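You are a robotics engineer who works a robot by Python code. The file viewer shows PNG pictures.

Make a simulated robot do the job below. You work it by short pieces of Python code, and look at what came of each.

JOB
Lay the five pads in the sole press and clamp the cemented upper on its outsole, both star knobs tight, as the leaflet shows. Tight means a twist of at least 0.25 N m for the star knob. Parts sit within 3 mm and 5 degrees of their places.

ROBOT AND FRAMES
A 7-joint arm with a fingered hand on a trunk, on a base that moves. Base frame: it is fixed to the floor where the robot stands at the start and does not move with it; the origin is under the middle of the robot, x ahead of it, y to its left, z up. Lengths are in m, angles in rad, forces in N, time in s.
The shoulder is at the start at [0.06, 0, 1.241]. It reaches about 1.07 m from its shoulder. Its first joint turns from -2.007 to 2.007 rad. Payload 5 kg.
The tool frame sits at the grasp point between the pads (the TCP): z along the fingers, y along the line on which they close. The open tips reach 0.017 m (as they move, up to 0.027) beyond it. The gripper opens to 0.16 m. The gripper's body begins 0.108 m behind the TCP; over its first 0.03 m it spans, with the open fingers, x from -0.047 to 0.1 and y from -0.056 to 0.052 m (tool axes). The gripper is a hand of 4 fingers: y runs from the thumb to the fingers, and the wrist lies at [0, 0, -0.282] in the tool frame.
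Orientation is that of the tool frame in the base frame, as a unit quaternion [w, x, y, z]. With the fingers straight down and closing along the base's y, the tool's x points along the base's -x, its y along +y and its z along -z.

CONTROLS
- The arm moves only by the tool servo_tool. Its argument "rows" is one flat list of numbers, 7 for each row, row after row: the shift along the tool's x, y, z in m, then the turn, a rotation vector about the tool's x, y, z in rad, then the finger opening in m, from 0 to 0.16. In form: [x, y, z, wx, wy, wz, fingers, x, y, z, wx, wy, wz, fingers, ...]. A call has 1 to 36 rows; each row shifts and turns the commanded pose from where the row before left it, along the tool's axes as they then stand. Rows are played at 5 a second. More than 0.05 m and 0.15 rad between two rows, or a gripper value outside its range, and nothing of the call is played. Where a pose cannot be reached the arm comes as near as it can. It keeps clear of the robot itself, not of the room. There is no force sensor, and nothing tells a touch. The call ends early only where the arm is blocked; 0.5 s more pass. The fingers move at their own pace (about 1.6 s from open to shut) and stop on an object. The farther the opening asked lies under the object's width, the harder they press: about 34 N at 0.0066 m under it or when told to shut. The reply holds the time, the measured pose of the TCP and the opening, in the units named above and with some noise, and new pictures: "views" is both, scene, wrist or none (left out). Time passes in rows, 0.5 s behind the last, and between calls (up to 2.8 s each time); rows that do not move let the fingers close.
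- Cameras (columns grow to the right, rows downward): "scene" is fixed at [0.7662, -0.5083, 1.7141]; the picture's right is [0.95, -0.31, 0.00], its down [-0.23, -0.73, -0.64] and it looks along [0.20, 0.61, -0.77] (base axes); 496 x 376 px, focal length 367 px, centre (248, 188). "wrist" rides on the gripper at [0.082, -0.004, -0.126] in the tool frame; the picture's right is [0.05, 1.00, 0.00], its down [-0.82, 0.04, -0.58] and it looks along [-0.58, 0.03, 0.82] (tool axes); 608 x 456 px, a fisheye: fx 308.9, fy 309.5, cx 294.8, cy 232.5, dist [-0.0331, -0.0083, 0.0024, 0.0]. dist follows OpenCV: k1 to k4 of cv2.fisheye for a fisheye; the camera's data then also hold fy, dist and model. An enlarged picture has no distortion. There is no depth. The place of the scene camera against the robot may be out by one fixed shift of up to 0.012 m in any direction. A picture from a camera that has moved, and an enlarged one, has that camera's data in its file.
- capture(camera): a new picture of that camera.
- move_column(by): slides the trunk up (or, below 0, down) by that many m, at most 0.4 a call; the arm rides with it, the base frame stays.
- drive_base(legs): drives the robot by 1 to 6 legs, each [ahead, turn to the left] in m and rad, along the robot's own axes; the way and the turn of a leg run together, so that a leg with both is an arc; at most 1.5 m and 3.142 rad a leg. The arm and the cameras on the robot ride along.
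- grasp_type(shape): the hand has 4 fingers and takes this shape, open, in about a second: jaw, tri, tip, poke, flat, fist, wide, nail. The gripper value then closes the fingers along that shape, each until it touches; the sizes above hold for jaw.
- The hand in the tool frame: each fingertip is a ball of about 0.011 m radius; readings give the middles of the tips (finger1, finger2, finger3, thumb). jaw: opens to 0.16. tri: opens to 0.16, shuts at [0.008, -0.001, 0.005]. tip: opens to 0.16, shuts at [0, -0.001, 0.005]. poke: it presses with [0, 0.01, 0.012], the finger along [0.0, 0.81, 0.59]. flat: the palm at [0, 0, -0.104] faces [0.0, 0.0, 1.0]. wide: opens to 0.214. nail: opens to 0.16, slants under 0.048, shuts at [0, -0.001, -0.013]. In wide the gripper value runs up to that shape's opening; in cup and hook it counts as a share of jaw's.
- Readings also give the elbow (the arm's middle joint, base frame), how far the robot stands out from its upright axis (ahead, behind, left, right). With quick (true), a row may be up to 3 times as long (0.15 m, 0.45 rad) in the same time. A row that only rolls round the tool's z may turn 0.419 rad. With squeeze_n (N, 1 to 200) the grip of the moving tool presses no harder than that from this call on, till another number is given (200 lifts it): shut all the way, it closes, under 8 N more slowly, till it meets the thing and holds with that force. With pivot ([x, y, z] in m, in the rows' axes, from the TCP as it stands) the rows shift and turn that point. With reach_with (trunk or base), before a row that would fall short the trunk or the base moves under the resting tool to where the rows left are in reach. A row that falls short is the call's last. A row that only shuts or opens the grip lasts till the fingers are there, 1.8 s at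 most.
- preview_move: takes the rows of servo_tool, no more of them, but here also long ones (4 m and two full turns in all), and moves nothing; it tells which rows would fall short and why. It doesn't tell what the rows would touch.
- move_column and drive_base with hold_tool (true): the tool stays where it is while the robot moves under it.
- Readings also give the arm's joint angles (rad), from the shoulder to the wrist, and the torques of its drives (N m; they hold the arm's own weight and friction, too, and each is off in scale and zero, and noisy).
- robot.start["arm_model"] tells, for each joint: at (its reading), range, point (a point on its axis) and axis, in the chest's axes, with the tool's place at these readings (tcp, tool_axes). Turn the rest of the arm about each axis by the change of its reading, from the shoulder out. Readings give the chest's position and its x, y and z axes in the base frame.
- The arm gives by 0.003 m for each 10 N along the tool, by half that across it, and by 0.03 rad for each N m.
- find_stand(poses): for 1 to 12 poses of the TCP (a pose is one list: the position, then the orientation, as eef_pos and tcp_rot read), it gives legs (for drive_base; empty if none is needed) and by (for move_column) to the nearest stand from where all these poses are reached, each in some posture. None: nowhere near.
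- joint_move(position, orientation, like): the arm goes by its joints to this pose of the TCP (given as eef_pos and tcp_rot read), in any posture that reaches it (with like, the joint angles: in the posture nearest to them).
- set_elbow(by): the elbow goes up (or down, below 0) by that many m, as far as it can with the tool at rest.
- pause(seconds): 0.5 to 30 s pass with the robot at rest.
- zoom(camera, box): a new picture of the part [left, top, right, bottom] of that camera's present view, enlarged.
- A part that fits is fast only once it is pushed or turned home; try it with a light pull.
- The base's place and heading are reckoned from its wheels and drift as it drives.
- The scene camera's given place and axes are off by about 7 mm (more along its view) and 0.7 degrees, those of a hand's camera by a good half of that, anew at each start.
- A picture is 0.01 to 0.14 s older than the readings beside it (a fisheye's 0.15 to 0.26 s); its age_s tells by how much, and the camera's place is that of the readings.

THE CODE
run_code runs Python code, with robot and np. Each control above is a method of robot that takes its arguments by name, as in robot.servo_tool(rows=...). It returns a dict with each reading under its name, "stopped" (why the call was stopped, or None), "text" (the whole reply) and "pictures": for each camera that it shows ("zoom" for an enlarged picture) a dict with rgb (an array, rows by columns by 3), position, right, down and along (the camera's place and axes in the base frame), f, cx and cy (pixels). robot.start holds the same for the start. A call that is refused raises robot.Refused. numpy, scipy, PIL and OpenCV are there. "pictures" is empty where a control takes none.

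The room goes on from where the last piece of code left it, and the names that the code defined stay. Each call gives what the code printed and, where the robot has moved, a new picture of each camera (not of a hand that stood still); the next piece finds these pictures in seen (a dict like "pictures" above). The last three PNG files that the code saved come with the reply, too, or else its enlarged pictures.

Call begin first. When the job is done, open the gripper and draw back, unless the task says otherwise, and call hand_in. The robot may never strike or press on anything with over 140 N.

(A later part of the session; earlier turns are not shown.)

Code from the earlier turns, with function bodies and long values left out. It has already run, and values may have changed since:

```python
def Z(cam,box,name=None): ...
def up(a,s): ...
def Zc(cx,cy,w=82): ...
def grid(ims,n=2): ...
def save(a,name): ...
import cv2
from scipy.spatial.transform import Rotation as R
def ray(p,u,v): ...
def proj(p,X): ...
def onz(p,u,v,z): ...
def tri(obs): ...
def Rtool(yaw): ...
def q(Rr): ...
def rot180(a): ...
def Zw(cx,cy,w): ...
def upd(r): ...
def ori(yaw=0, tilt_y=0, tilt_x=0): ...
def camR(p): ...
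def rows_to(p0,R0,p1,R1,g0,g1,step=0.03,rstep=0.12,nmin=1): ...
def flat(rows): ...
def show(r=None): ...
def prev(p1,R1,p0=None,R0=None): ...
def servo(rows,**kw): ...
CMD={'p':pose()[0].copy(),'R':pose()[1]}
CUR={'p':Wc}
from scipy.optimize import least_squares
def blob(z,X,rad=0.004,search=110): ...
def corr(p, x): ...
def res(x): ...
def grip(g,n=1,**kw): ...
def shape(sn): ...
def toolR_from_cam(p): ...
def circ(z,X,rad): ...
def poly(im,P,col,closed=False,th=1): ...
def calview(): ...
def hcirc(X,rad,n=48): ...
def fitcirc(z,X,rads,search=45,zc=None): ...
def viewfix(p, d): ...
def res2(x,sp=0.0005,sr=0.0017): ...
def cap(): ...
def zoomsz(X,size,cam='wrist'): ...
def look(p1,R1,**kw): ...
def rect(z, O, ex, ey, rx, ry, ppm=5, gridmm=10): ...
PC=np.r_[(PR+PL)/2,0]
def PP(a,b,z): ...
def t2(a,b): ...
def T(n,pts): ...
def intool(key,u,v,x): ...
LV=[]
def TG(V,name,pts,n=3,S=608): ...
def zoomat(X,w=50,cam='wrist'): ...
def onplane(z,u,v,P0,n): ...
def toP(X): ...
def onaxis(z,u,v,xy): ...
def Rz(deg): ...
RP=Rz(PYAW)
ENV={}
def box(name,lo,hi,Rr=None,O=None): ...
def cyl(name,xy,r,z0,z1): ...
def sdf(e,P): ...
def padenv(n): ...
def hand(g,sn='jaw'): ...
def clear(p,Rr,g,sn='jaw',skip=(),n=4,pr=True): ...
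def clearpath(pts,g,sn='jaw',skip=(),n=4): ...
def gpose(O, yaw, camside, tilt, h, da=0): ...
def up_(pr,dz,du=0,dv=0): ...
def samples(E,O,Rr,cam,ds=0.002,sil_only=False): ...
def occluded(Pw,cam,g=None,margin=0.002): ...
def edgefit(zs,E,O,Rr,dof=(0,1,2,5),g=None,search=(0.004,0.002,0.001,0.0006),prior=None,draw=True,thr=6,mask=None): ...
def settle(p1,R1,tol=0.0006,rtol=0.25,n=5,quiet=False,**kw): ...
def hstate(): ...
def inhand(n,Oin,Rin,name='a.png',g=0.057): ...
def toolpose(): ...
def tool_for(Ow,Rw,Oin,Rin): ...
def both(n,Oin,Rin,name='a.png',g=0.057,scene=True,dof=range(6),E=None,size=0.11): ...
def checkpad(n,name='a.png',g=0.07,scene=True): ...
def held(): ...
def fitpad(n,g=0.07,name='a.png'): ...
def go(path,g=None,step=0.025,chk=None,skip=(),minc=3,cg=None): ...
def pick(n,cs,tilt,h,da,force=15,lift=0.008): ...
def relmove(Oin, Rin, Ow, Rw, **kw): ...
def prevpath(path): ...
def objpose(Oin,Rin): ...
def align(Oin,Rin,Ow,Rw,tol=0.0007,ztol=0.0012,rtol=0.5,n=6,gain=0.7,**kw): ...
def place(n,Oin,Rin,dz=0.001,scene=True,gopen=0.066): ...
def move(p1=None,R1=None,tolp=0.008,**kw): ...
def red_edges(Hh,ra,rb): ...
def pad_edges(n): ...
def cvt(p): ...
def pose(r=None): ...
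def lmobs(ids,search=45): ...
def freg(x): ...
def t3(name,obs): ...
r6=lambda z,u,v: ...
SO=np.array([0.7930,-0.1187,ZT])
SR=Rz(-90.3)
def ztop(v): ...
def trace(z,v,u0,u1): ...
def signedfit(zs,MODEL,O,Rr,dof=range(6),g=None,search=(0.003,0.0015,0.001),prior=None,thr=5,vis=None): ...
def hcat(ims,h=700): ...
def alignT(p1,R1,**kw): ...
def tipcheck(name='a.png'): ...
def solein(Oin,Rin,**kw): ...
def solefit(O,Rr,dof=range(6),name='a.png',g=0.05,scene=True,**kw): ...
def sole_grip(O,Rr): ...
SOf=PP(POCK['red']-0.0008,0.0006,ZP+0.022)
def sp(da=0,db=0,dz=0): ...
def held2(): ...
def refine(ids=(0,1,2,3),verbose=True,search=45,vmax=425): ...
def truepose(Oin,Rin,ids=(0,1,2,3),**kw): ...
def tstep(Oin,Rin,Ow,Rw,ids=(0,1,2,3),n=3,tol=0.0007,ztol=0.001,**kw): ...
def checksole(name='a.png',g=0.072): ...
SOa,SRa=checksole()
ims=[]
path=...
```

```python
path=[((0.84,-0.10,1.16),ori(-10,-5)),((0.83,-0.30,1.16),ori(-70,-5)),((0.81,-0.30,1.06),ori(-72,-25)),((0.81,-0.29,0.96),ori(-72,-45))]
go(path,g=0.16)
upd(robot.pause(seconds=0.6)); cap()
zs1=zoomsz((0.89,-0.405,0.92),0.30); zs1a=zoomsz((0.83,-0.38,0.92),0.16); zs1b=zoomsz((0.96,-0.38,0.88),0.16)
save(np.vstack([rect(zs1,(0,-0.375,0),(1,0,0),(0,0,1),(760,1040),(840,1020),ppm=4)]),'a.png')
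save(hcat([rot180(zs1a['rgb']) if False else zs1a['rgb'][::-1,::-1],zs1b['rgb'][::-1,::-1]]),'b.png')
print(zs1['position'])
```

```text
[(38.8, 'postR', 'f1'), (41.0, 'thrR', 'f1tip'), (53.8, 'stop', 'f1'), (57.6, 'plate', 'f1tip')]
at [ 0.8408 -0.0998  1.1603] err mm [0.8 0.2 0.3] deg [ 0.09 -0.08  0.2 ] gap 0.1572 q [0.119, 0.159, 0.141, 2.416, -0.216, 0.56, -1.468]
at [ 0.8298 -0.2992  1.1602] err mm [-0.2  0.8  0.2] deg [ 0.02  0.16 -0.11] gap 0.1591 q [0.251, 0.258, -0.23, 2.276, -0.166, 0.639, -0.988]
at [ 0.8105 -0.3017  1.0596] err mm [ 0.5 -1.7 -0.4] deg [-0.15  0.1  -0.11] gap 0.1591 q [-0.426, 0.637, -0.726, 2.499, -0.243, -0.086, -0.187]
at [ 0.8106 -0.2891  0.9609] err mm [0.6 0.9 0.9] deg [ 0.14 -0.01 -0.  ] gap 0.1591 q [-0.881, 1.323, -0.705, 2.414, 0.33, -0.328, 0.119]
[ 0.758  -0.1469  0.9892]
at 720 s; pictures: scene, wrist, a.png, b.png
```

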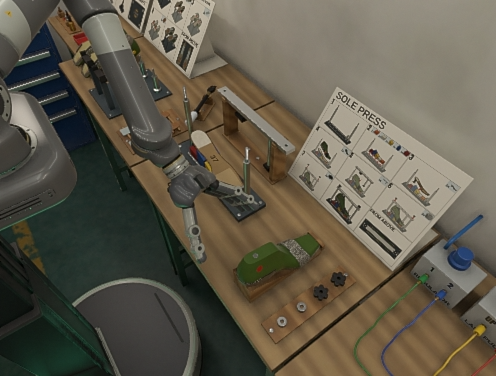

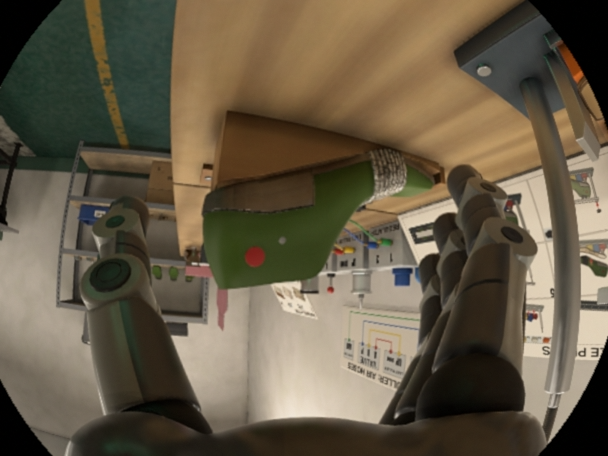

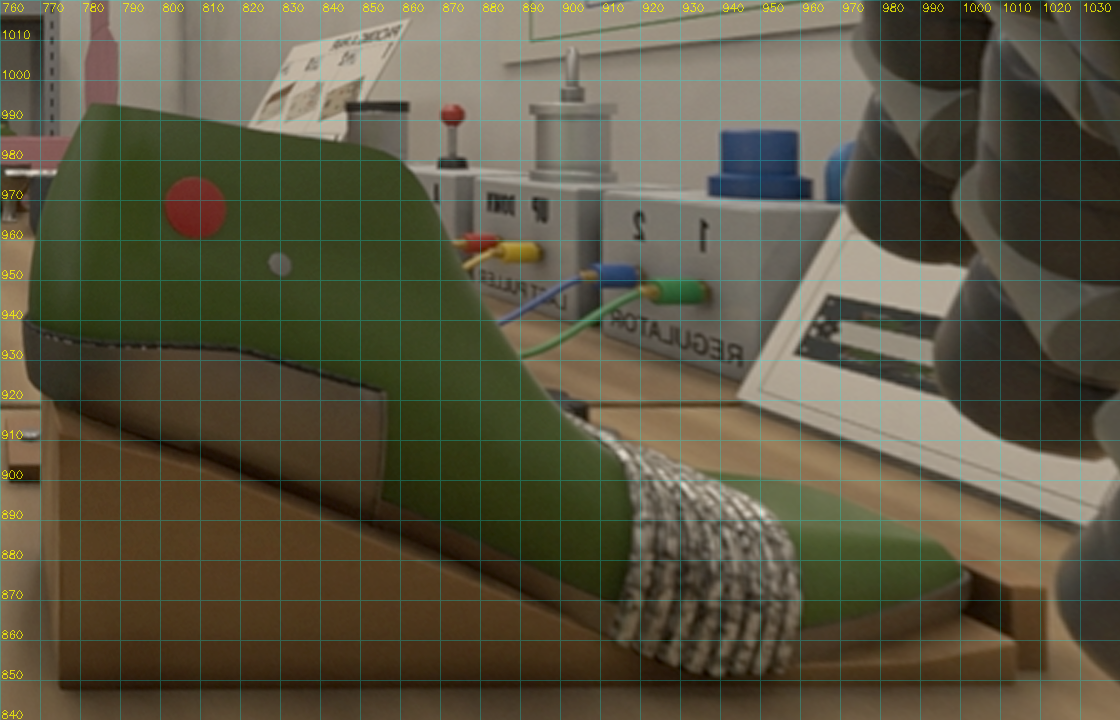

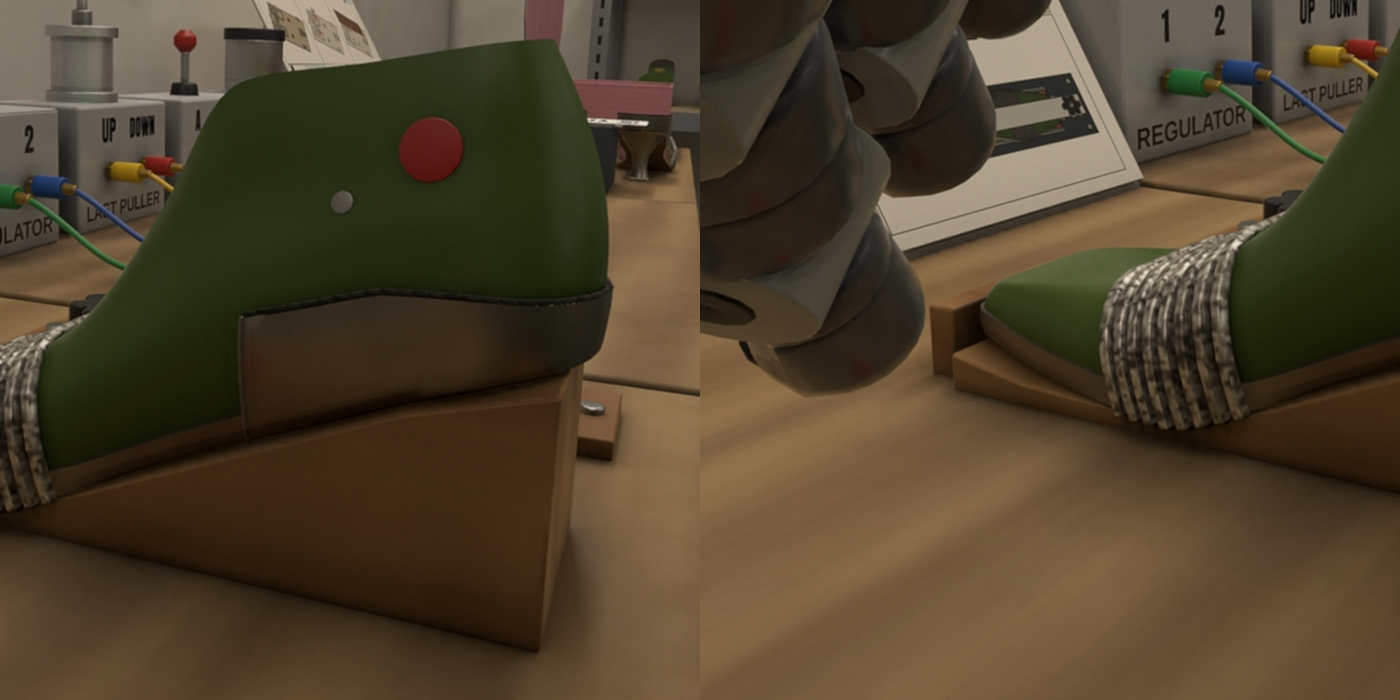

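```python
LV.append(zs1)
path=[((0.81,-0.30,1.06),ori(-72,-25)),((0.86,-0.38,1.12),ori(-40,0)),((0.93,-0.405,1.08),ori(0,15))]
prevpath(path); go(path)
upd(robot.pause(seconds=0.6)); cap()
t1=zoomsz((0.90,-0.405,0.92),0.30); t1a=zoomsz((0.83,-0.405,0.985),0.13); t1b=zoomsz((0.98,-0.405,0.87),0.13)
print(t1['position'])
move((1.03,-0.405,1.06),ori(0,15)); upd(robot.pause(seconds=0.6)); cap()
t2=zoomsz((0.90,-0.405,0.92),0.30); t2b=zoomsz((0.98,-0.405,0.87),0.13); print(t2['position'])
save(grid([t1['rgb'],t1a['rgb'],t1b['rgb'],t2b['rgb']],2),'a.png')
save(np.vstack([rect(t1a,(0,0,0.99),(1,0,0),(0,1,0),(770,900),(-440,-370),ppm=7),rect(t2b,(0,0,0.865),(1,0,0),(0,1,0),(910,1040),(-455,-355),ppm=7)]),'b.png')
```

```text
['every row is in reach']
[(38.5, 'postR', 'f1'), (48.1, 'thrR', 'f1'), (53.6, 'stop', 'f1'), (57.9, 'plate', 'f1tip')]
at [ 0.8089 -0.3007  1.0598] err mm [-1.1 -0.7 -0.2] deg [-0.07  0.02 -0.09] gap 0.1591 q [-0.426, 0.639, -0.73, 2.503, -0.248, -0.096, -0.176]
at [ 0.8594 -0.3801  1.1193] err mm [-0.6 -0.1 -0.7] deg [ 0.14 -0.21  0.26] gap 0.1591 q [0.836, 0.508, 0.253, 2.025, -0.393, 0.733, -1.524]
at [ 0.9285 -0.4042  1.0795] err mm [-1.5  0.8 -0.5] deg [ 0.17  0.22 -0.21] gap 0.1591 q [0.712, 0.853, 0.284, 1.543, -0.731, 1.227, -2.166]
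[ 0.8784 -0.4088  1.2249]
at [ 1.0298 -0.4049  1.0556] err mm [-0.2  0.1 -4.4] deg [ 0.15  0.2  -0.34] gap 0.1591 q [0.579, 1.091, 0.26, 1.117, -0.778, 1.449, -2.253]
[ 0.9768 -0.4087  1.2037]
at 728 s; pictures: scene, wrist, a.png, b.png
```

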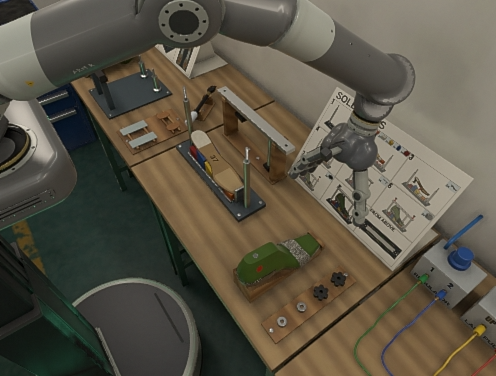

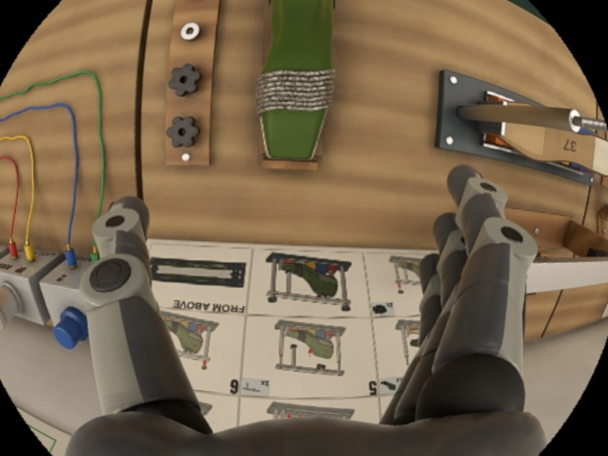

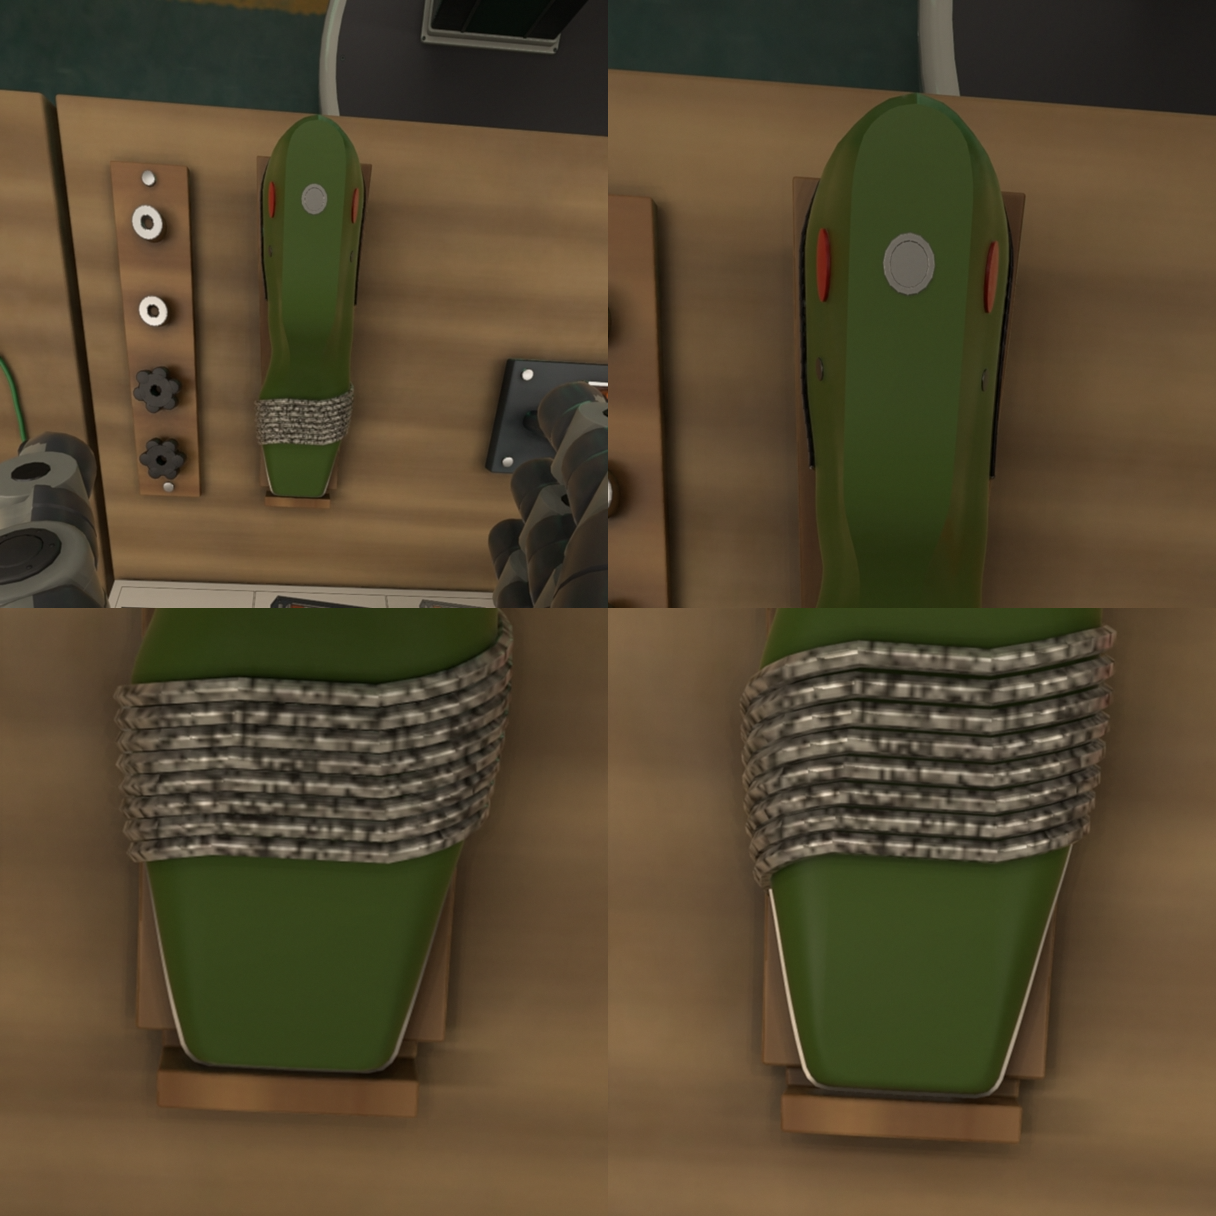

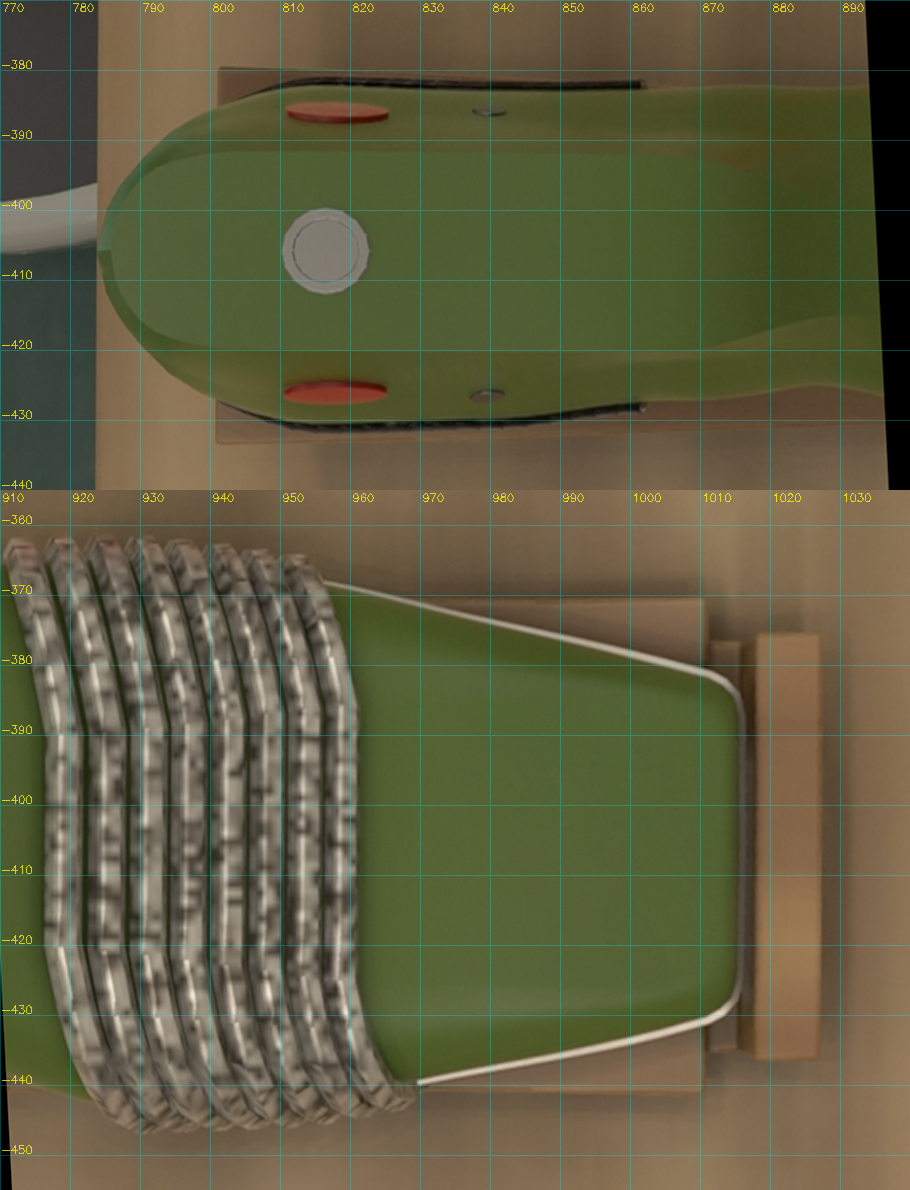

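```python
LV+= [t1,t1a,t1b,t2,t2b]
zz=[Z('wrist',b)['rgb'][::-1,::-1] for b in ([255,228,365,338],[255,298,365,408],[140,228,260,348])]
save(np.hstack([up(z,1) for z in zz]),'a.png')
```

```text
at 728 s; pictures: a.png
```

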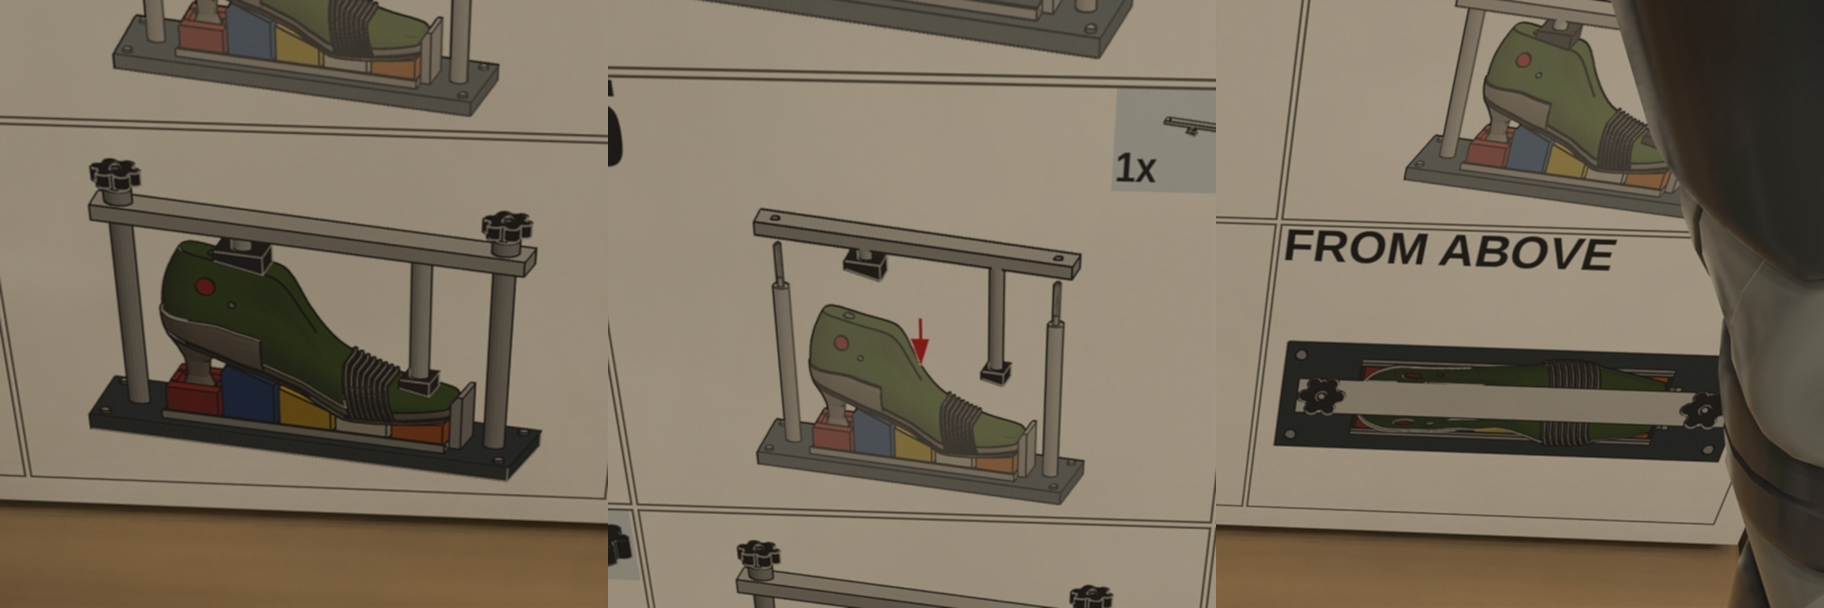

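```python
Rg=ori(0,15); Pg=np.array([0.860,-0.4056,0.936])
path=[((0.90,-0.4056,1.08),Rg),(Pg+Rg.apply([0,0,-0.08]),Rg)]
go(path,g=0.10)
clearpath([path[-1],(Pg,Rg)],0.10)
upd(robot.pause(seconds=0.6)); tp,Rt=toolpose(); print(tp,(Rt*Rg.inv()).as_rotvec()*57.3)
t3=zoomsz((0.88,-0.405,0.94),0.22)
im=t3['rgb'].copy()
for X in [(0.8164,-0.4056,0.9919),(1.015,-0.4056,0.874),(0.8115,-0.3832,0.968),(0.8123,-0.4273,0.968)]:
    u,v=proj(t3,X)[0]; cv2.circle(im,(int(u),int(v)),2,(255,0,255),-1)
save(im,'a.png')
```

```text
[(29.4, 'last1t', 'f2tip'), (41.1, 'last1', 'f3tip'), (53.9, 'last2', 'f3tip'), (93.1, 'last3', 'f3tip')]
at [ 0.8998 -0.4055  1.0792] err mm [-0.2  0.1 -0.8] deg [-0.08  0.03 -0.06] gap 0.1029 q [0.74, 0.798, 0.272, 1.649, -0.709, 1.154, -2.154]
at [ 0.8796 -0.4048  1.0133] err mm [-1.1  0.8  0.1] deg [-0.06  0.14 -0.06] gap 0.0991 q [0.744, 0.892, 0.244, 1.686, -0.712, 1.0, -2.072]
[(14.4, 'last2', 'f3tip'), (17.4, 'last1', 'f2tip'), (19.0, 'last1t', 'th'), (41.3, 'last3', 'f3tip')]
[ 0.879  -0.4036  1.014 ] [-0.1151  0.0325 -0.0095]
at 731 s; pictures: scene, wrist, a.png
```

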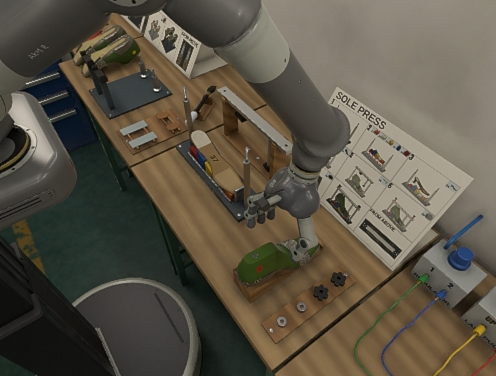

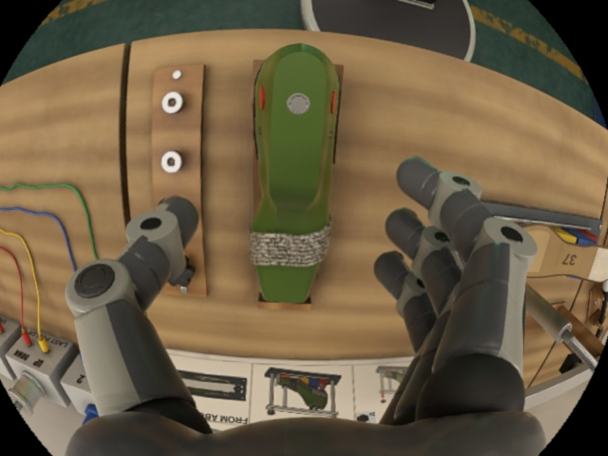

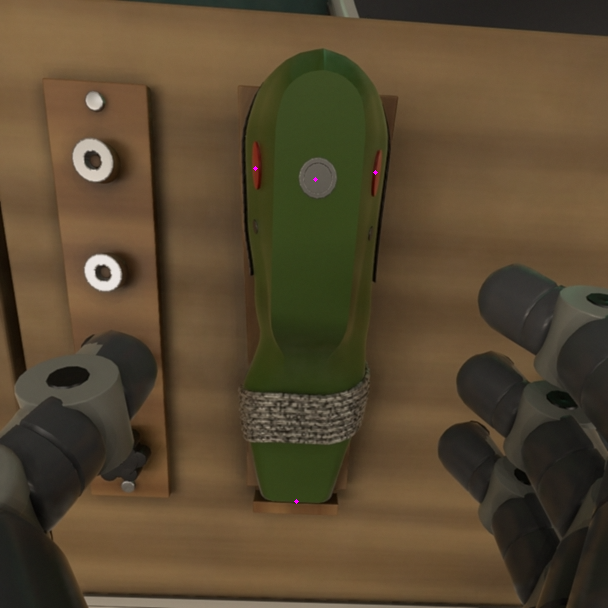

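```python
t3a=zoomsz((0.82,-0.405,0.99),0.075); t3b=zoomsz((0.98,-0.405,0.88),0.11); LV+=[t3,t3a,t3b]
move(Pg,Rg,step=0.015); alignT(Pg+np.array([0,0.0003,0]),Rg)
upd(robot.pause(seconds=0.6)); tp0,Rt0=toolpose(); print(tp0)
t4a=zoomsz((0.825,-0.405,0.99),0.075); t4b=zoomsz((0.98,-0.405,0.88),0.11); t4=CUR['p']
ims=[]
for z in (t4a,t4b):
    im=z['rgb'].copy()
    for X in [(0.8164,-0.4056,0.9919),(1.015,-0.4056,0.874),(0.8115,-0.3832,0.968),(0.8123,-0.4273,0.968)]:
        u,v=proj(z,X)[0]
        if abs(u)<2000 and abs(v)<2000: cv2.circle(im,(int(u),int(v)),2,(255,0,255),-1)
    ims.append(im)
save(hcat(ims),'a.png'); hstate()
```

```text
at [ 0.8607 -0.4061  0.9363] err mm [ 0.7 -0.5  0.3] deg [-0.06  0.14 -0.06] gap 0.0991 q [0.737, 1.03, 0.204, 1.676, -0.723, 0.85, -1.988]
aligned 0 mm [0.  0.2 0.4] deg [-0.06  0.12 -0.02]
[ 0.8601 -0.4049  0.9369]
gap 0.0991 tips [[0.0301, 0.0595, 0.0055], [-0.001, 0.0603, 0.0061], [-0.029, 0.0605, 0.0073], [-0.0005, -0.0632, 0.0039]] tq [0.03, -34.19, 2.9, -7.11, -0.14, 0.44, -0.18]
at 734 s; pictures: scene, wrist, a.png
```

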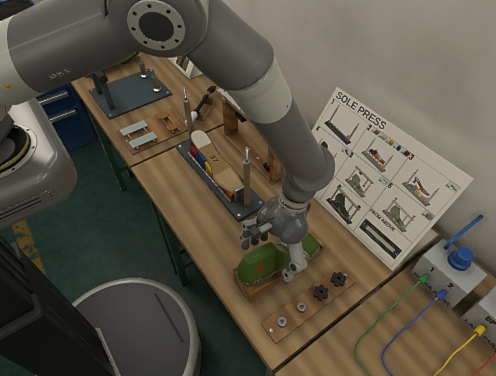

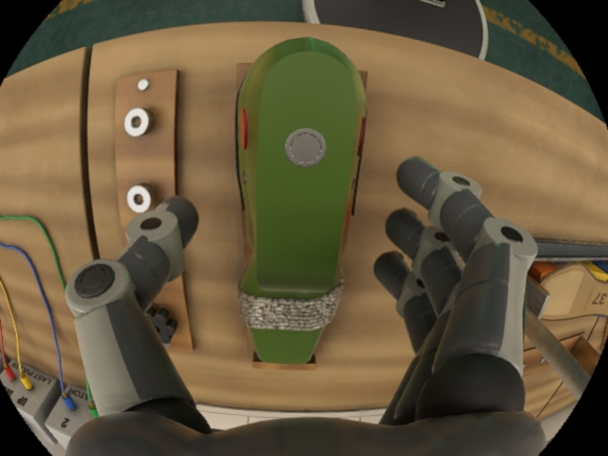

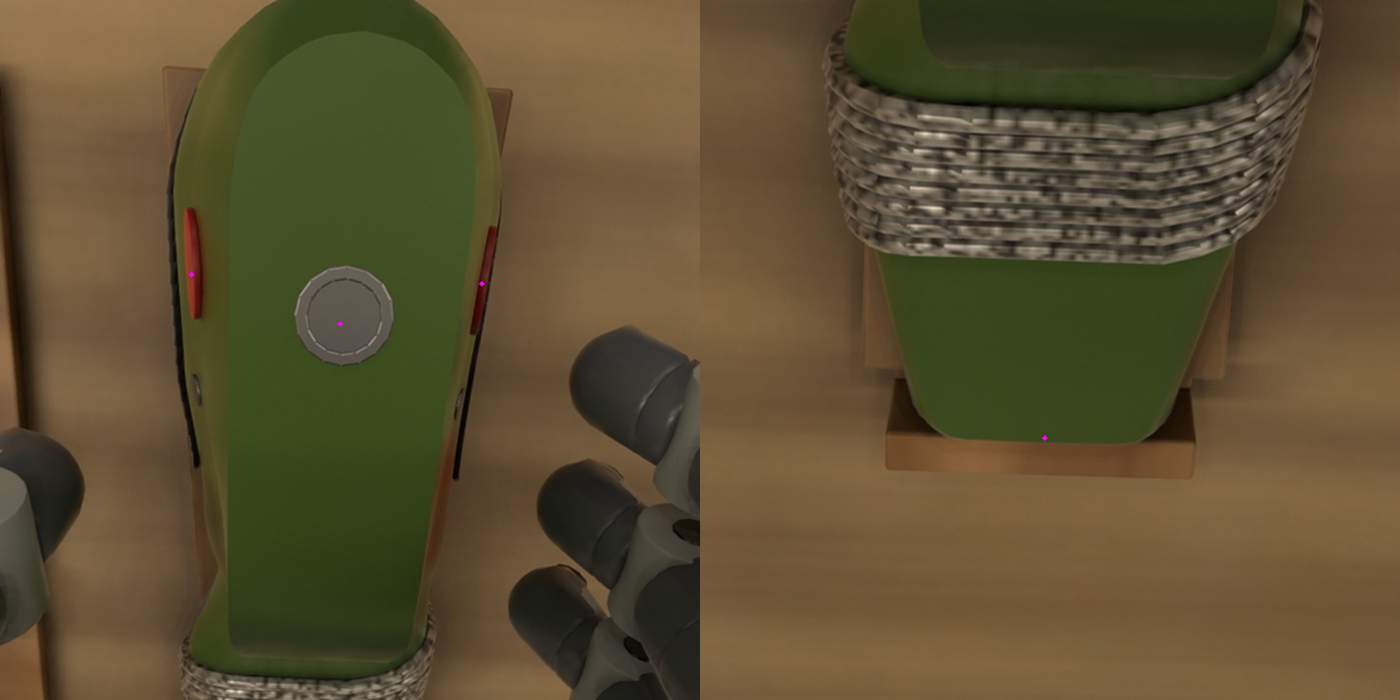

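```python
def gmap(z):
    a=cv2.GaussianBlur(z['rgb'].astype(np.float32),(0,0),1.0); g=(a[...,1]-a[...,0])/(a[...,1]+a[...,0]+12)
    m=np.clip(g/0.12,0,1)*200
    q=dict(z); q['rgb']=np.repeat(m[...,None],3,2).astype(np.uint8); return q
def contourpts(z,zf,sel,stepn=6):
    m=gmap(z)['rgb'][...,0]; gx=cv2.Sobel(cv2.GaussianBlur(m.astype(np.float32),(0,0),2),cv2.CV_32F,1,0); gy=cv2.Sobel(cv2.GaussianBlur(m.astype(np.float32),(0,0),2),cv2.CV_32F,0,1)
    cs,_=cv2.findContours((m>100).astype(np.uint8),cv2.RETR_LIST,cv2.CHAIN_APPROX_NONE); P=[];N=[];T=[]
    for c in cs:
        if len(c)<150: continue
        for x,y in c[::stepn,0]:
            if min(x,y)<8 or max(x,y)>598: continue
            n=np.array([gx[y,x],gy[y,x]]); 
            if np.linalg.norm(n)<120: continue
            n/=np.linalg.norm(n); uv=np.array([x+.5,y+.5])-n*(m[y,x]-100.)/max(np.hypot(gx[y,x],gy[y,x])/8*1.6,20)
            zz=zf(onz(z,*uv,0.95),uv,z)
            if zz is None: continue
            X=onz(z,*uv,zz)
            if not sel(X): continue
            nn=onz(z,*(uv+n),zz)-X; tt=onz(z,*(uv+np.array([-n[1],n[0]])),zz)-X
            P.append(X);N.append(nn/np.linalg.norm(nn));T.append(tt/np.linalg.norm(tt))
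    return np.array(P),np.array(N),np.array(T)
def zfa(X,uv,z):
    Y=onz(z,*uv,0.9919)
    if np.hypot(Y[0]-0.8153,Y[1]+0.4051)<0.008: return 0.9919-0.15*(Y[0]-0.8153)
    if Y[0]<0.80: return 0.962
    Y=onz(z,*uv,0.968)
    if abs(Y[0]-0.812)<0.009 and abs(abs(Y[1]+0.4052)-0.021)<0.002: return 0.968
    return None
def zfb(X,uv,z):
    Y=onz(z,*uv,0.895)
    dv=abs(Y[1]+0.4055)
    if Y[0]<0.925: return 0.915-0.5*max(0,dv-0.012) if dv<0.028 else None
    if abs(Y[0]-0.958)<0.008 and dv<0.026: return 0.898-0.5*max(0,dv-0.014)
    if Y[0]>0.967: return 0.872+0.1*(Y[0]-0.967)
    return None
A=contourpts(t4a,zfa,lambda X:True); B=contourpts(t4b,zfb,lambda X:True)
LO=np.array([0.8155,-0.4053,0.9919])
LAST=tuple(np.vstack([A[i],B[i]])-(LO if i==0 else 0) for i in range(3))
print(len(A[0]),len(B[0]), B[0][:,0].max(), np.median(B[0][B[0][:,0]>1.008,1]))
def lastfit(O,Rr,g=None,dof=range(6),**kw):
    za=zoomsz(O+Rr.apply([0.0095,0,0]),0.075); zb=zoomsz(O+Rr.apply([0.1645,0,-0.112]),0.11)
    o,r_,ims=signedfit([gmap(za),gmap(zb)],LAST,O,Rr,dof=dof,g=g,**kw)
    out=[]
    for z in (za,zb):
        im=z['rgb'].copy()
        for u,v in proj(z,o+r_.apply(LAST[0])):
            if abs(u)<2000 and abs(v)<2000: cv2.circle(im,(int(u),int(v)),1,(255,0,255),-1)
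        out.append(im)
    return o,r_,out
o,r_,ims=lastfit(LO,R.identity(),g=0.10); save(hcat(ims),'a.png')
```

```text
82 89 1.0149314142511792 -0.40488912676467353
fit [ 0.8155 -0.4053  0.9922] ypr [-0.03  0.07  0.06] n [86, 89] median mm 0.02 inl 1.0
at 734 s; pictures: a.png
```

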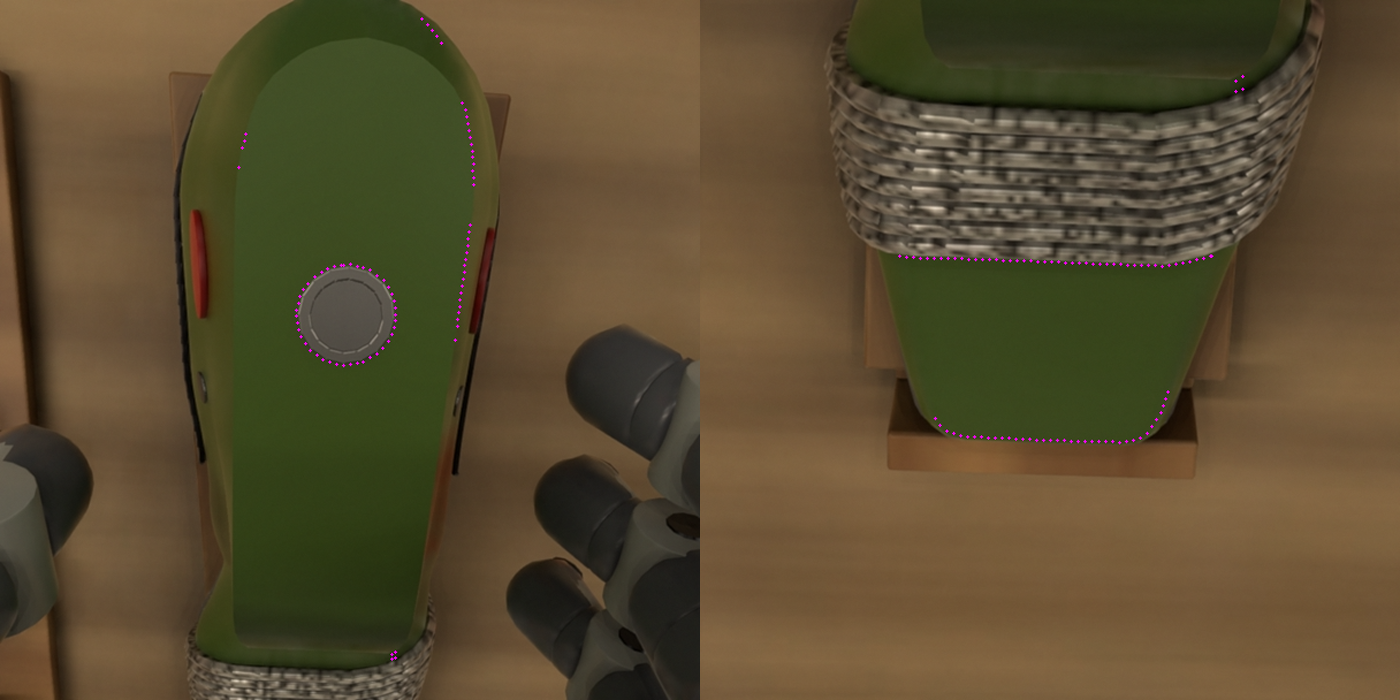

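```python
def patch(z,X,ex,ey,h,ppm):
    s=(np.arange(-int(h*ppm),int(h*ppm)+1))/ppm/1000
    Xg,Yg=np.meshgrid(s,s); P=X+Xg.reshape(-1,1)*ex+Yg.reshape(-1,1)*ey
    uv=(proj(z,P)-0.5).astype(np.float32)
    return cv2.remap(z['rgb'],uv[:,0].reshape(Xg.shape),uv[:,1].reshape(Xg.shape),cv2.INTER_LINEAR,borderMode=cv2.BORDER_REPLICATE).astype(np.float32)
def feat(a,mode):
    if mode=='red': return (a[...,0]-a[...,1])/(a[...,0]+a[...,1]+12)
    if mode=='green': return np.clip((a[...,1]-a[...,0])/(a[...,0]+a[...,1]+12),-0.02,0.10)
    g=np.log(a.mean(2)+8); return cv2.GaussianBlur(g,(0,0),0.8)-cv2.GaussianBlur(g,(0,0),6)
def mktemp(z,k,X,O,Rr,h,mode,ppm=6):
    X=np.array(X,float); n=z['position']-X; n/=np.linalg.norm(n); ex=np.cross(z['down'],n); ex/=np.linalg.norm(ex); ey=np.cross(n,ex)
    return dict(k=k,X=Rr.inv().apply(X-O),ex=Rr.inv().apply(ex),ey=Rr.inv().apply(ey),h=h,mode=mode,ppm=ppm,T=feat(patch(z,X,ex,ey,h,ppm),mode))
def track(zs,TP,O,Rr,sr=(4,1.5),prior=None,minc=0.5,pr=True):
    O0,R0=np.array(O,float),Rr; prior=np.array(prior if prior is not None else [.004]*3+[.05]*3)
    for s_ in sr:
        ob=[]
        for t in TP:
            z=zs[t['k']]; X=O+Rr.apply(t['X']); ex,ey=Rr.apply(t['ex']),Rr.apply(t['ey'])
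            I=feat(patch(z,X,ex,ey,t['h']+s_,t['ppm']),t['mode']); C=cv2.matchTemplate(I,t['T'],cv2.TM_CCOEFF_NORMED)
            j,i=np.unravel_index(C.argmax(),C.shape); c=C[j,i]
            if c<minc or min(i,j)==0 or i==C.shape[1]-1 or j==C.shape[0]-1: ob.append(None); continue
            dx=i+0.5*(C[j,i-1]-C[j,i+1])/(C[j,i-1]-2*c+C[j,i+1]-1e-9)-(C.shape[1]-1)/2; dy=j+0.5*(C[j-1,i]-C[j+1,i])/(C[j-1,i]-2*c+C[j+1,i]-1e-9)-(C.shape[0]-1)/2
            Y=X+(dx*ex+dy*ey)/t['ppm']/1000; d=Y-z['position']; ob.append((t['X'],z['position'],d/np.linalg.norm(d),c))
        def mk(x): return O+x[:3],R.from_rotvec(x[3:])*Rr
        def f(x):
            o,r_=mk(x); out=[]
            for b in ob:
                if b is not None: e=o+r_.apply(b[0])-b[1]; out+=list((e-b[2]*(e@b[2]))/0.00015)
            return np.r_[out,np.r_[o-O0,(r_*R0.inv()).as_rotvec()]/prior]
        s=least_squares(f,np.zeros(6),loss='soft_l1',x_scale=0.001); O,Rr=mk(s.x)
    if pr: print('track',O,'ypr',Rr.as_euler('ZYX',degrees=True).round(2),'ncc',[None if b is None else round(float(b[3]),2) for b in ob],'res',np.linalg.norm(s.fun[:-6].reshape(-1,3)*.15,axis=1).round(2))
    return O,Rr
I3=R.identity()
LT=[mktemp(t4a,0,LO,LO,I3,8,'green'),mktemp(t4a,0,(0.811,-0.3835,0.968),LO,I3,9,'red'),mktemp(t4a,0,(0.811,-0.427,0.968),LO,I3,9,'red')]
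for X in [(0.94,-0.4055,0.906),(0.94,-0.390,0.904),(0.94,-0.421,0.904),(0.938,-0.378,0.892),(0.94,-0.433,0.892)]: LT.append(mktemp(t4b,1,X,LO,I3,6,'tex',ppm=4))
for X in [(1.011,-0.386,0.875),(1.011,-0.425,0.875)]: LT.append(mktemp(t4b,1,X,LO,I3,8,'green',ppm=4))
def lasttrack(O,Rr,**kw):
    za=zoomsz(O+Rr.apply([0.0095,0,0]),0.075); zb=zoomsz(O+Rr.apply([0.1645,0,-0.112]),0.11)
    o,r_=track([za,zb],LT,O,Rr,**kw); return o,r_,[za,zb]
cap(); o,r_,zz=lasttrack(LO+[0.001,-0.001,0.001],Rz(0.5) if False else I3)
grip(0.075,squeeze_n=10); grip(0.0,squeeze_n=10); upd(robot.pause(seconds=1.0)); hstate()
grip(0.0,squeeze_n=32); upd(robot.pause(seconds=2.0)); hstate()
tp,Rt=toolpose(); o,r_,zz=lasttrack(LO,I3); print(tp)
```

```text
track [ 0.8155 -0.4053  0.9919] ypr [-0.01 -0.01  0.01] ncc [1.0, 1.0, 1.0, 0.98, 0.99, 0.98, 0.98, 0.99, 1.0, 1.0] res [0.02 0.05 0.04 0.01 0.   0.01 0.01 0.01 0.03 0.03]
gap 0.0484 tips [[0.0298, 0.0368, 0.006], [0.0, 0.0355, 0.0061], [-0.0292, 0.037, 0.0061], [-0.0009, -0.0348, 0.004]] tq [0.36, -34.97, 1.59, -7.91, -0.38, 0.36, -0.18]
gap 0.048 tips [[0.0305, 0.035, 0.0063], [0.0, 0.0355, 0.0061], [-0.03, 0.0357, 0.0056], [-0.0005, -0.0336, 0.0043]] tq [0.33, -35.3, 2.18, -7.42, -0.36, 0.35, -0.2]
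track [ 0.8156 -0.4064  0.9914] ypr [ 0.27 -0.05 -0.14] ncc [1.0, 0.98, 1.0, 0.98, 0.99, 0.98, 0.97, 0.99, 1.0, 1.0] res [0.06 0.13 0.03 0.05 0.03 0.05 0.04 0.02 0.03 0.03]
[ 0.8602 -0.4046  0.936 ]
at 741 s; pictures: scene, wrist, 1314_zoom.png, 1321_zoom.png, 1322_zoom.png
```

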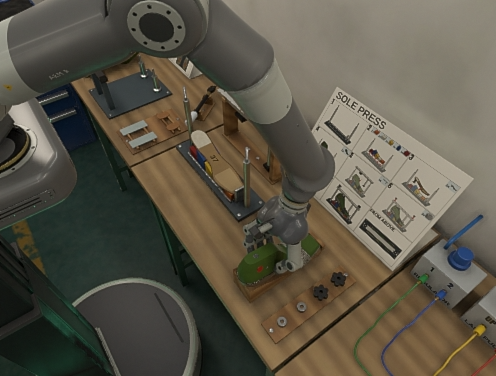

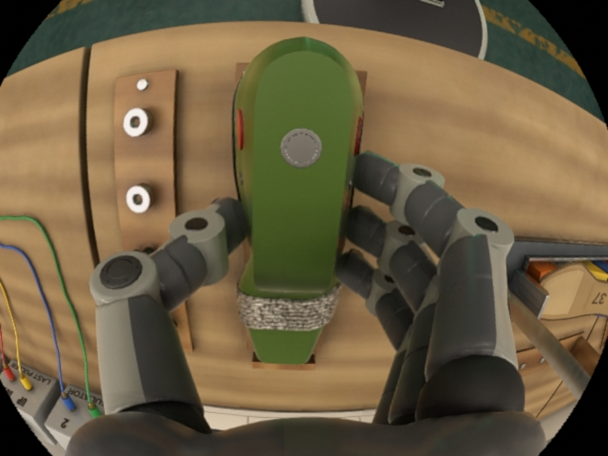

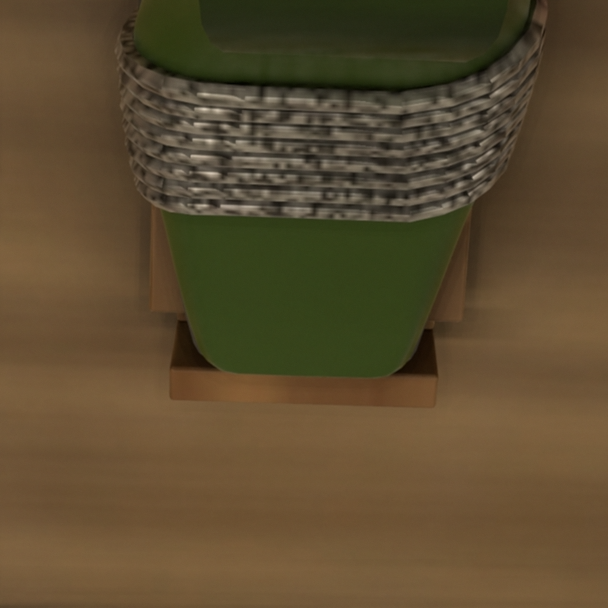

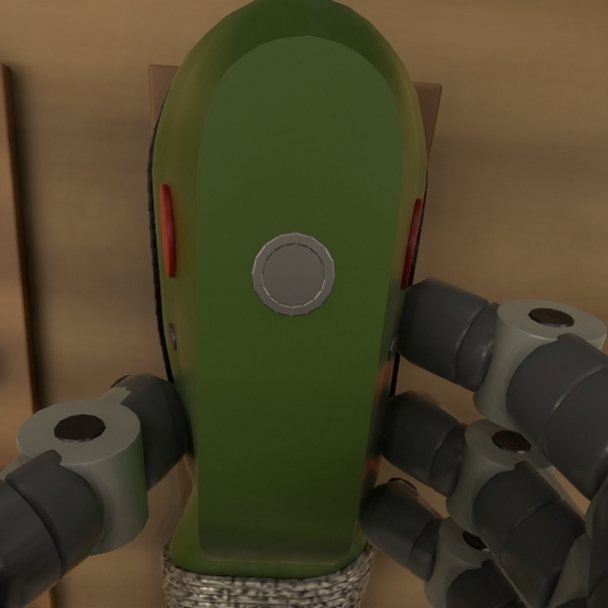

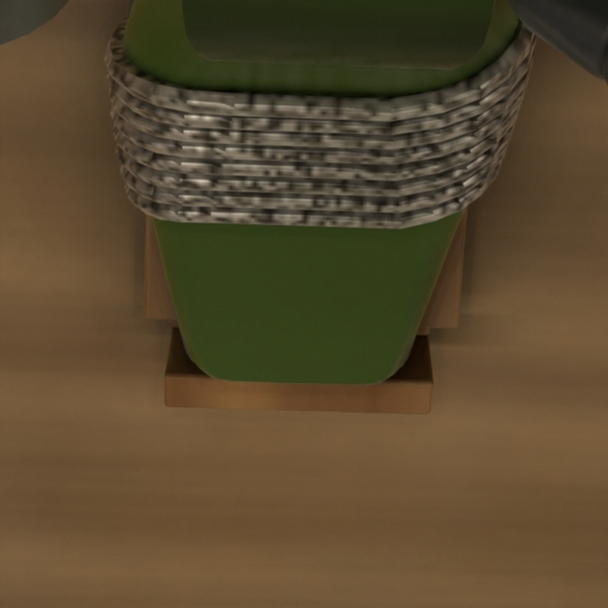

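```python
Oin=Rt.inv().apply(o-tp); Rin=Rt.inv()*r_
def inhand(tr=None,pr=True):
    global Oin,Rin
    tr=tr or lasttrack
    upd(robot.pause(seconds=0.5)); tp,Rt=toolpose(); o,r_,zz=tr(tp+Rt.apply(Oin),Rt*Rin,pr=pr)
    O2=Rt.inv().apply(o-tp); R2=Rt.inv()*r_
    print('in-hand change mm',((O2-Oin)*1000).round(2),'deg',np.degrees((R2*Rin.inv()).as_rotvec()).round(2)); Oin,Rin=O2,R2
    return o,r_,zz
move(CMD['p']+[-0.001,0,0.008],sync=0,step=0.004); move(CMD['p']+[-0.002,0,0.02],sync=0,step=0.008)
o,r_,zz=inhand(); upd(robot.pause(seconds=1.5)); o,r_,zz=inhand(); hstate()
save(zoomsz((0.89,-0.405,0.93),0.35,'scene')['rgb'],'a.png')
```

```text
at [ 0.8596 -0.4062  0.9429] err mm [ 0.4 -0.4 -1.2] deg [-0.04  0.1  -0.04] gap 0.0475 q [0.738, 1.012, 0.206, 1.689, -0.723, 0.855, -1.991]
at [ 0.8569 -0.4058  0.9638] err mm [-0.3 -0.1 -0.3] deg [-0.06 -0.02 -0.04] gap 0.0475 q [0.749, 0.965, 0.215, 1.714, -0.717, 0.88, -2.011]
track [ 0.814  -0.4062  1.0193] ypr [ 0.08  0.62 -0.32] ncc [1.0, 0.98, 0.99, 0.95, 0.98, 0.95, 0.95, 0.96, 1.0, 0.99] res [0.03 0.08 0.09 0.1  0.06 0.11 0.08 0.1  0.02 0.06]
in-hand change mm [-0.74  0.08 -0.23] deg [0.08 0.6  0.06]
track [ 0.814  -0.4062  1.0193] ypr [ 0.06  0.62 -0.32] ncc [1.0, 0.98, 0.99, 0.95, 0.98, 0.96, 0.96, 0.96, 1.0, 0.99] res [0.05 0.16 0.11 0.1  0.06 0.1  0.06 0.1  0.08 0.05]
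in-hand change mm [-0.03  0.    0.02] deg [-0.01  0.01  0.01]
gap 0.0475 tips [[0.0305, 0.035, 0.0063], [0.0002, 0.0354, 0.0051], [-0.03, 0.0357, 0.007], [-0.0005, -0.0336, 0.0043]] tq [0.15, -36.94, 3.2, -8.4, -0.17, 0.74, -0.2]
at 745 s; pictures: scene, wrist, a.png
```

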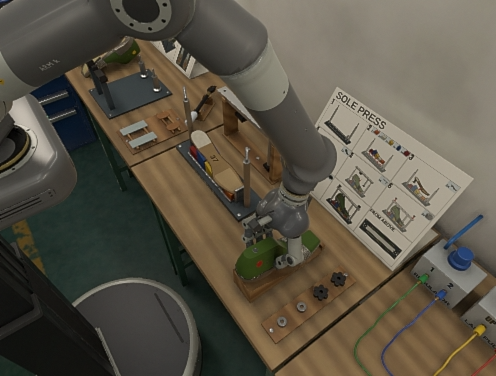

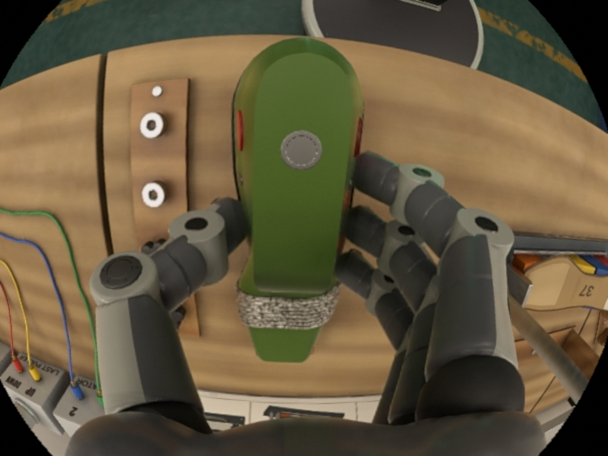

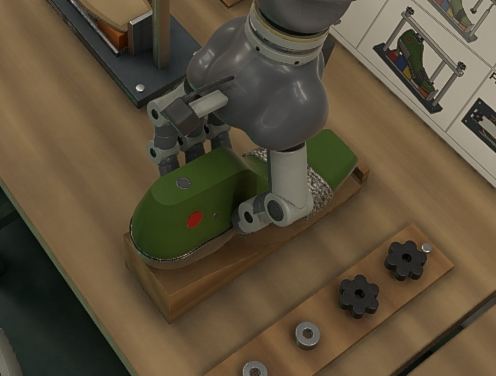

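```python
LOf=PP(-0.0807,0.0003,0.9919+0.0385); LRf=RP
Pt,Rtt=tool_for(LOf,LRf,Oin,Rin); print(Pt,(ori(-90,15).inv()*Rtt).as_rotvec()*57.3)
for k in ['last1','last1t','last2','last3']: ENV.pop(k,None)
box('cradle',(0.772,-0.442,0.85),(0.86,-0.369,0.916)); box('cradle2',(0.86,-0.442,0.85),(1.027,-0.369,0.89))
path=[((0.86,-0.405,1.10),ori(0,15)),((0.90,-0.37,1.22),ori(-45,15)),((Pt[0],-0.27,1.22),Rtt),((Pt[0],Pt[1],1.22),Rtt),(Pt+[0,0,0.10],Rtt)]
prevpath(path+[(Pt,Rtt)]); clearpath([path[-1],(Pt,Rtt)],0.048); clearpath([path[-1],(Pt,Rtt)],0.075)
go(path[:4],cg=0.048,step=0.02)
o,r_,zz=inhand()
```

```text
[ 0.9403 -0.0126  0.9755] [-0.3302 -0.5633  0.4711]
['every row is in reach']
[(9.9, 'sole1', 'f1tip'), (16.4, 'sole2', 'f3tip'), (44.0, 'sole3', 'f3tip'), (47.0, 'thrL', 'cam')]
[(16.6, 'sole1', 'f1tip'), (20.5, 'sole2', 'f3tip'), (43.7, 'bar', 'f3'), (45.0, 'sole3', 'f3tip')]
[(31.3, 'cradle', 'f2tip'), (49.5, 'cradle2', 'f3tip'), (88.5, 'table', 'f3tip'), (102.6, 'thrR', 'f3tip')]
at [ 0.8588 -0.4056  1.1016] err mm [-1.2 -0.6  1.6] deg [-0.06  0.14 -0.06] gap 0.0474 q [0.787, 0.698, 0.271, 1.773, -0.689, 1.119, -2.173]
at [ 0.9007 -0.3697  1.2194] err mm [ 0.7  0.3 -0.6] deg [ 0.1  -0.2   0.21] gap 0.0475 q [0.744, 0.553, 0.216, 1.639, -0.468, 1.438, -1.728]
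at [ 0.9405 -0.2703  1.2211] err mm [ 0.2 -0.3  1.1] deg [-0.13 -0.27 -0.01] gap 0.0475 q [0.588, 0.426, 0.147, 1.834, -0.119, 1.171, -0.89]
at [ 0.939  -0.0109  1.2206] err mm [-1.4  1.7  0.6] deg [-0.19 -0.19  0.1 ] gap 0.0474 q [0.197, 0.307, 0.279, 2.026, -0.017, 0.941, -0.342]
track [0.9377 0.0352 1.2759] ypr [-90.58   0.48   0.27] ncc [1.0, 0.95, 0.95, 0.55, None, 0.79, 0.61, 0.79, 0.96, 0.94] res [0.04 0.14 0.07 0.05 0.07 0.22 0.17 0.46 0.94]
in-hand change mm [-0.07 -0.04 -0.01] deg [-0.18  0.47  0.11]
at 755 s; pictures: scene, wrist, 1344_zoom.png, 1345_zoom.png
```

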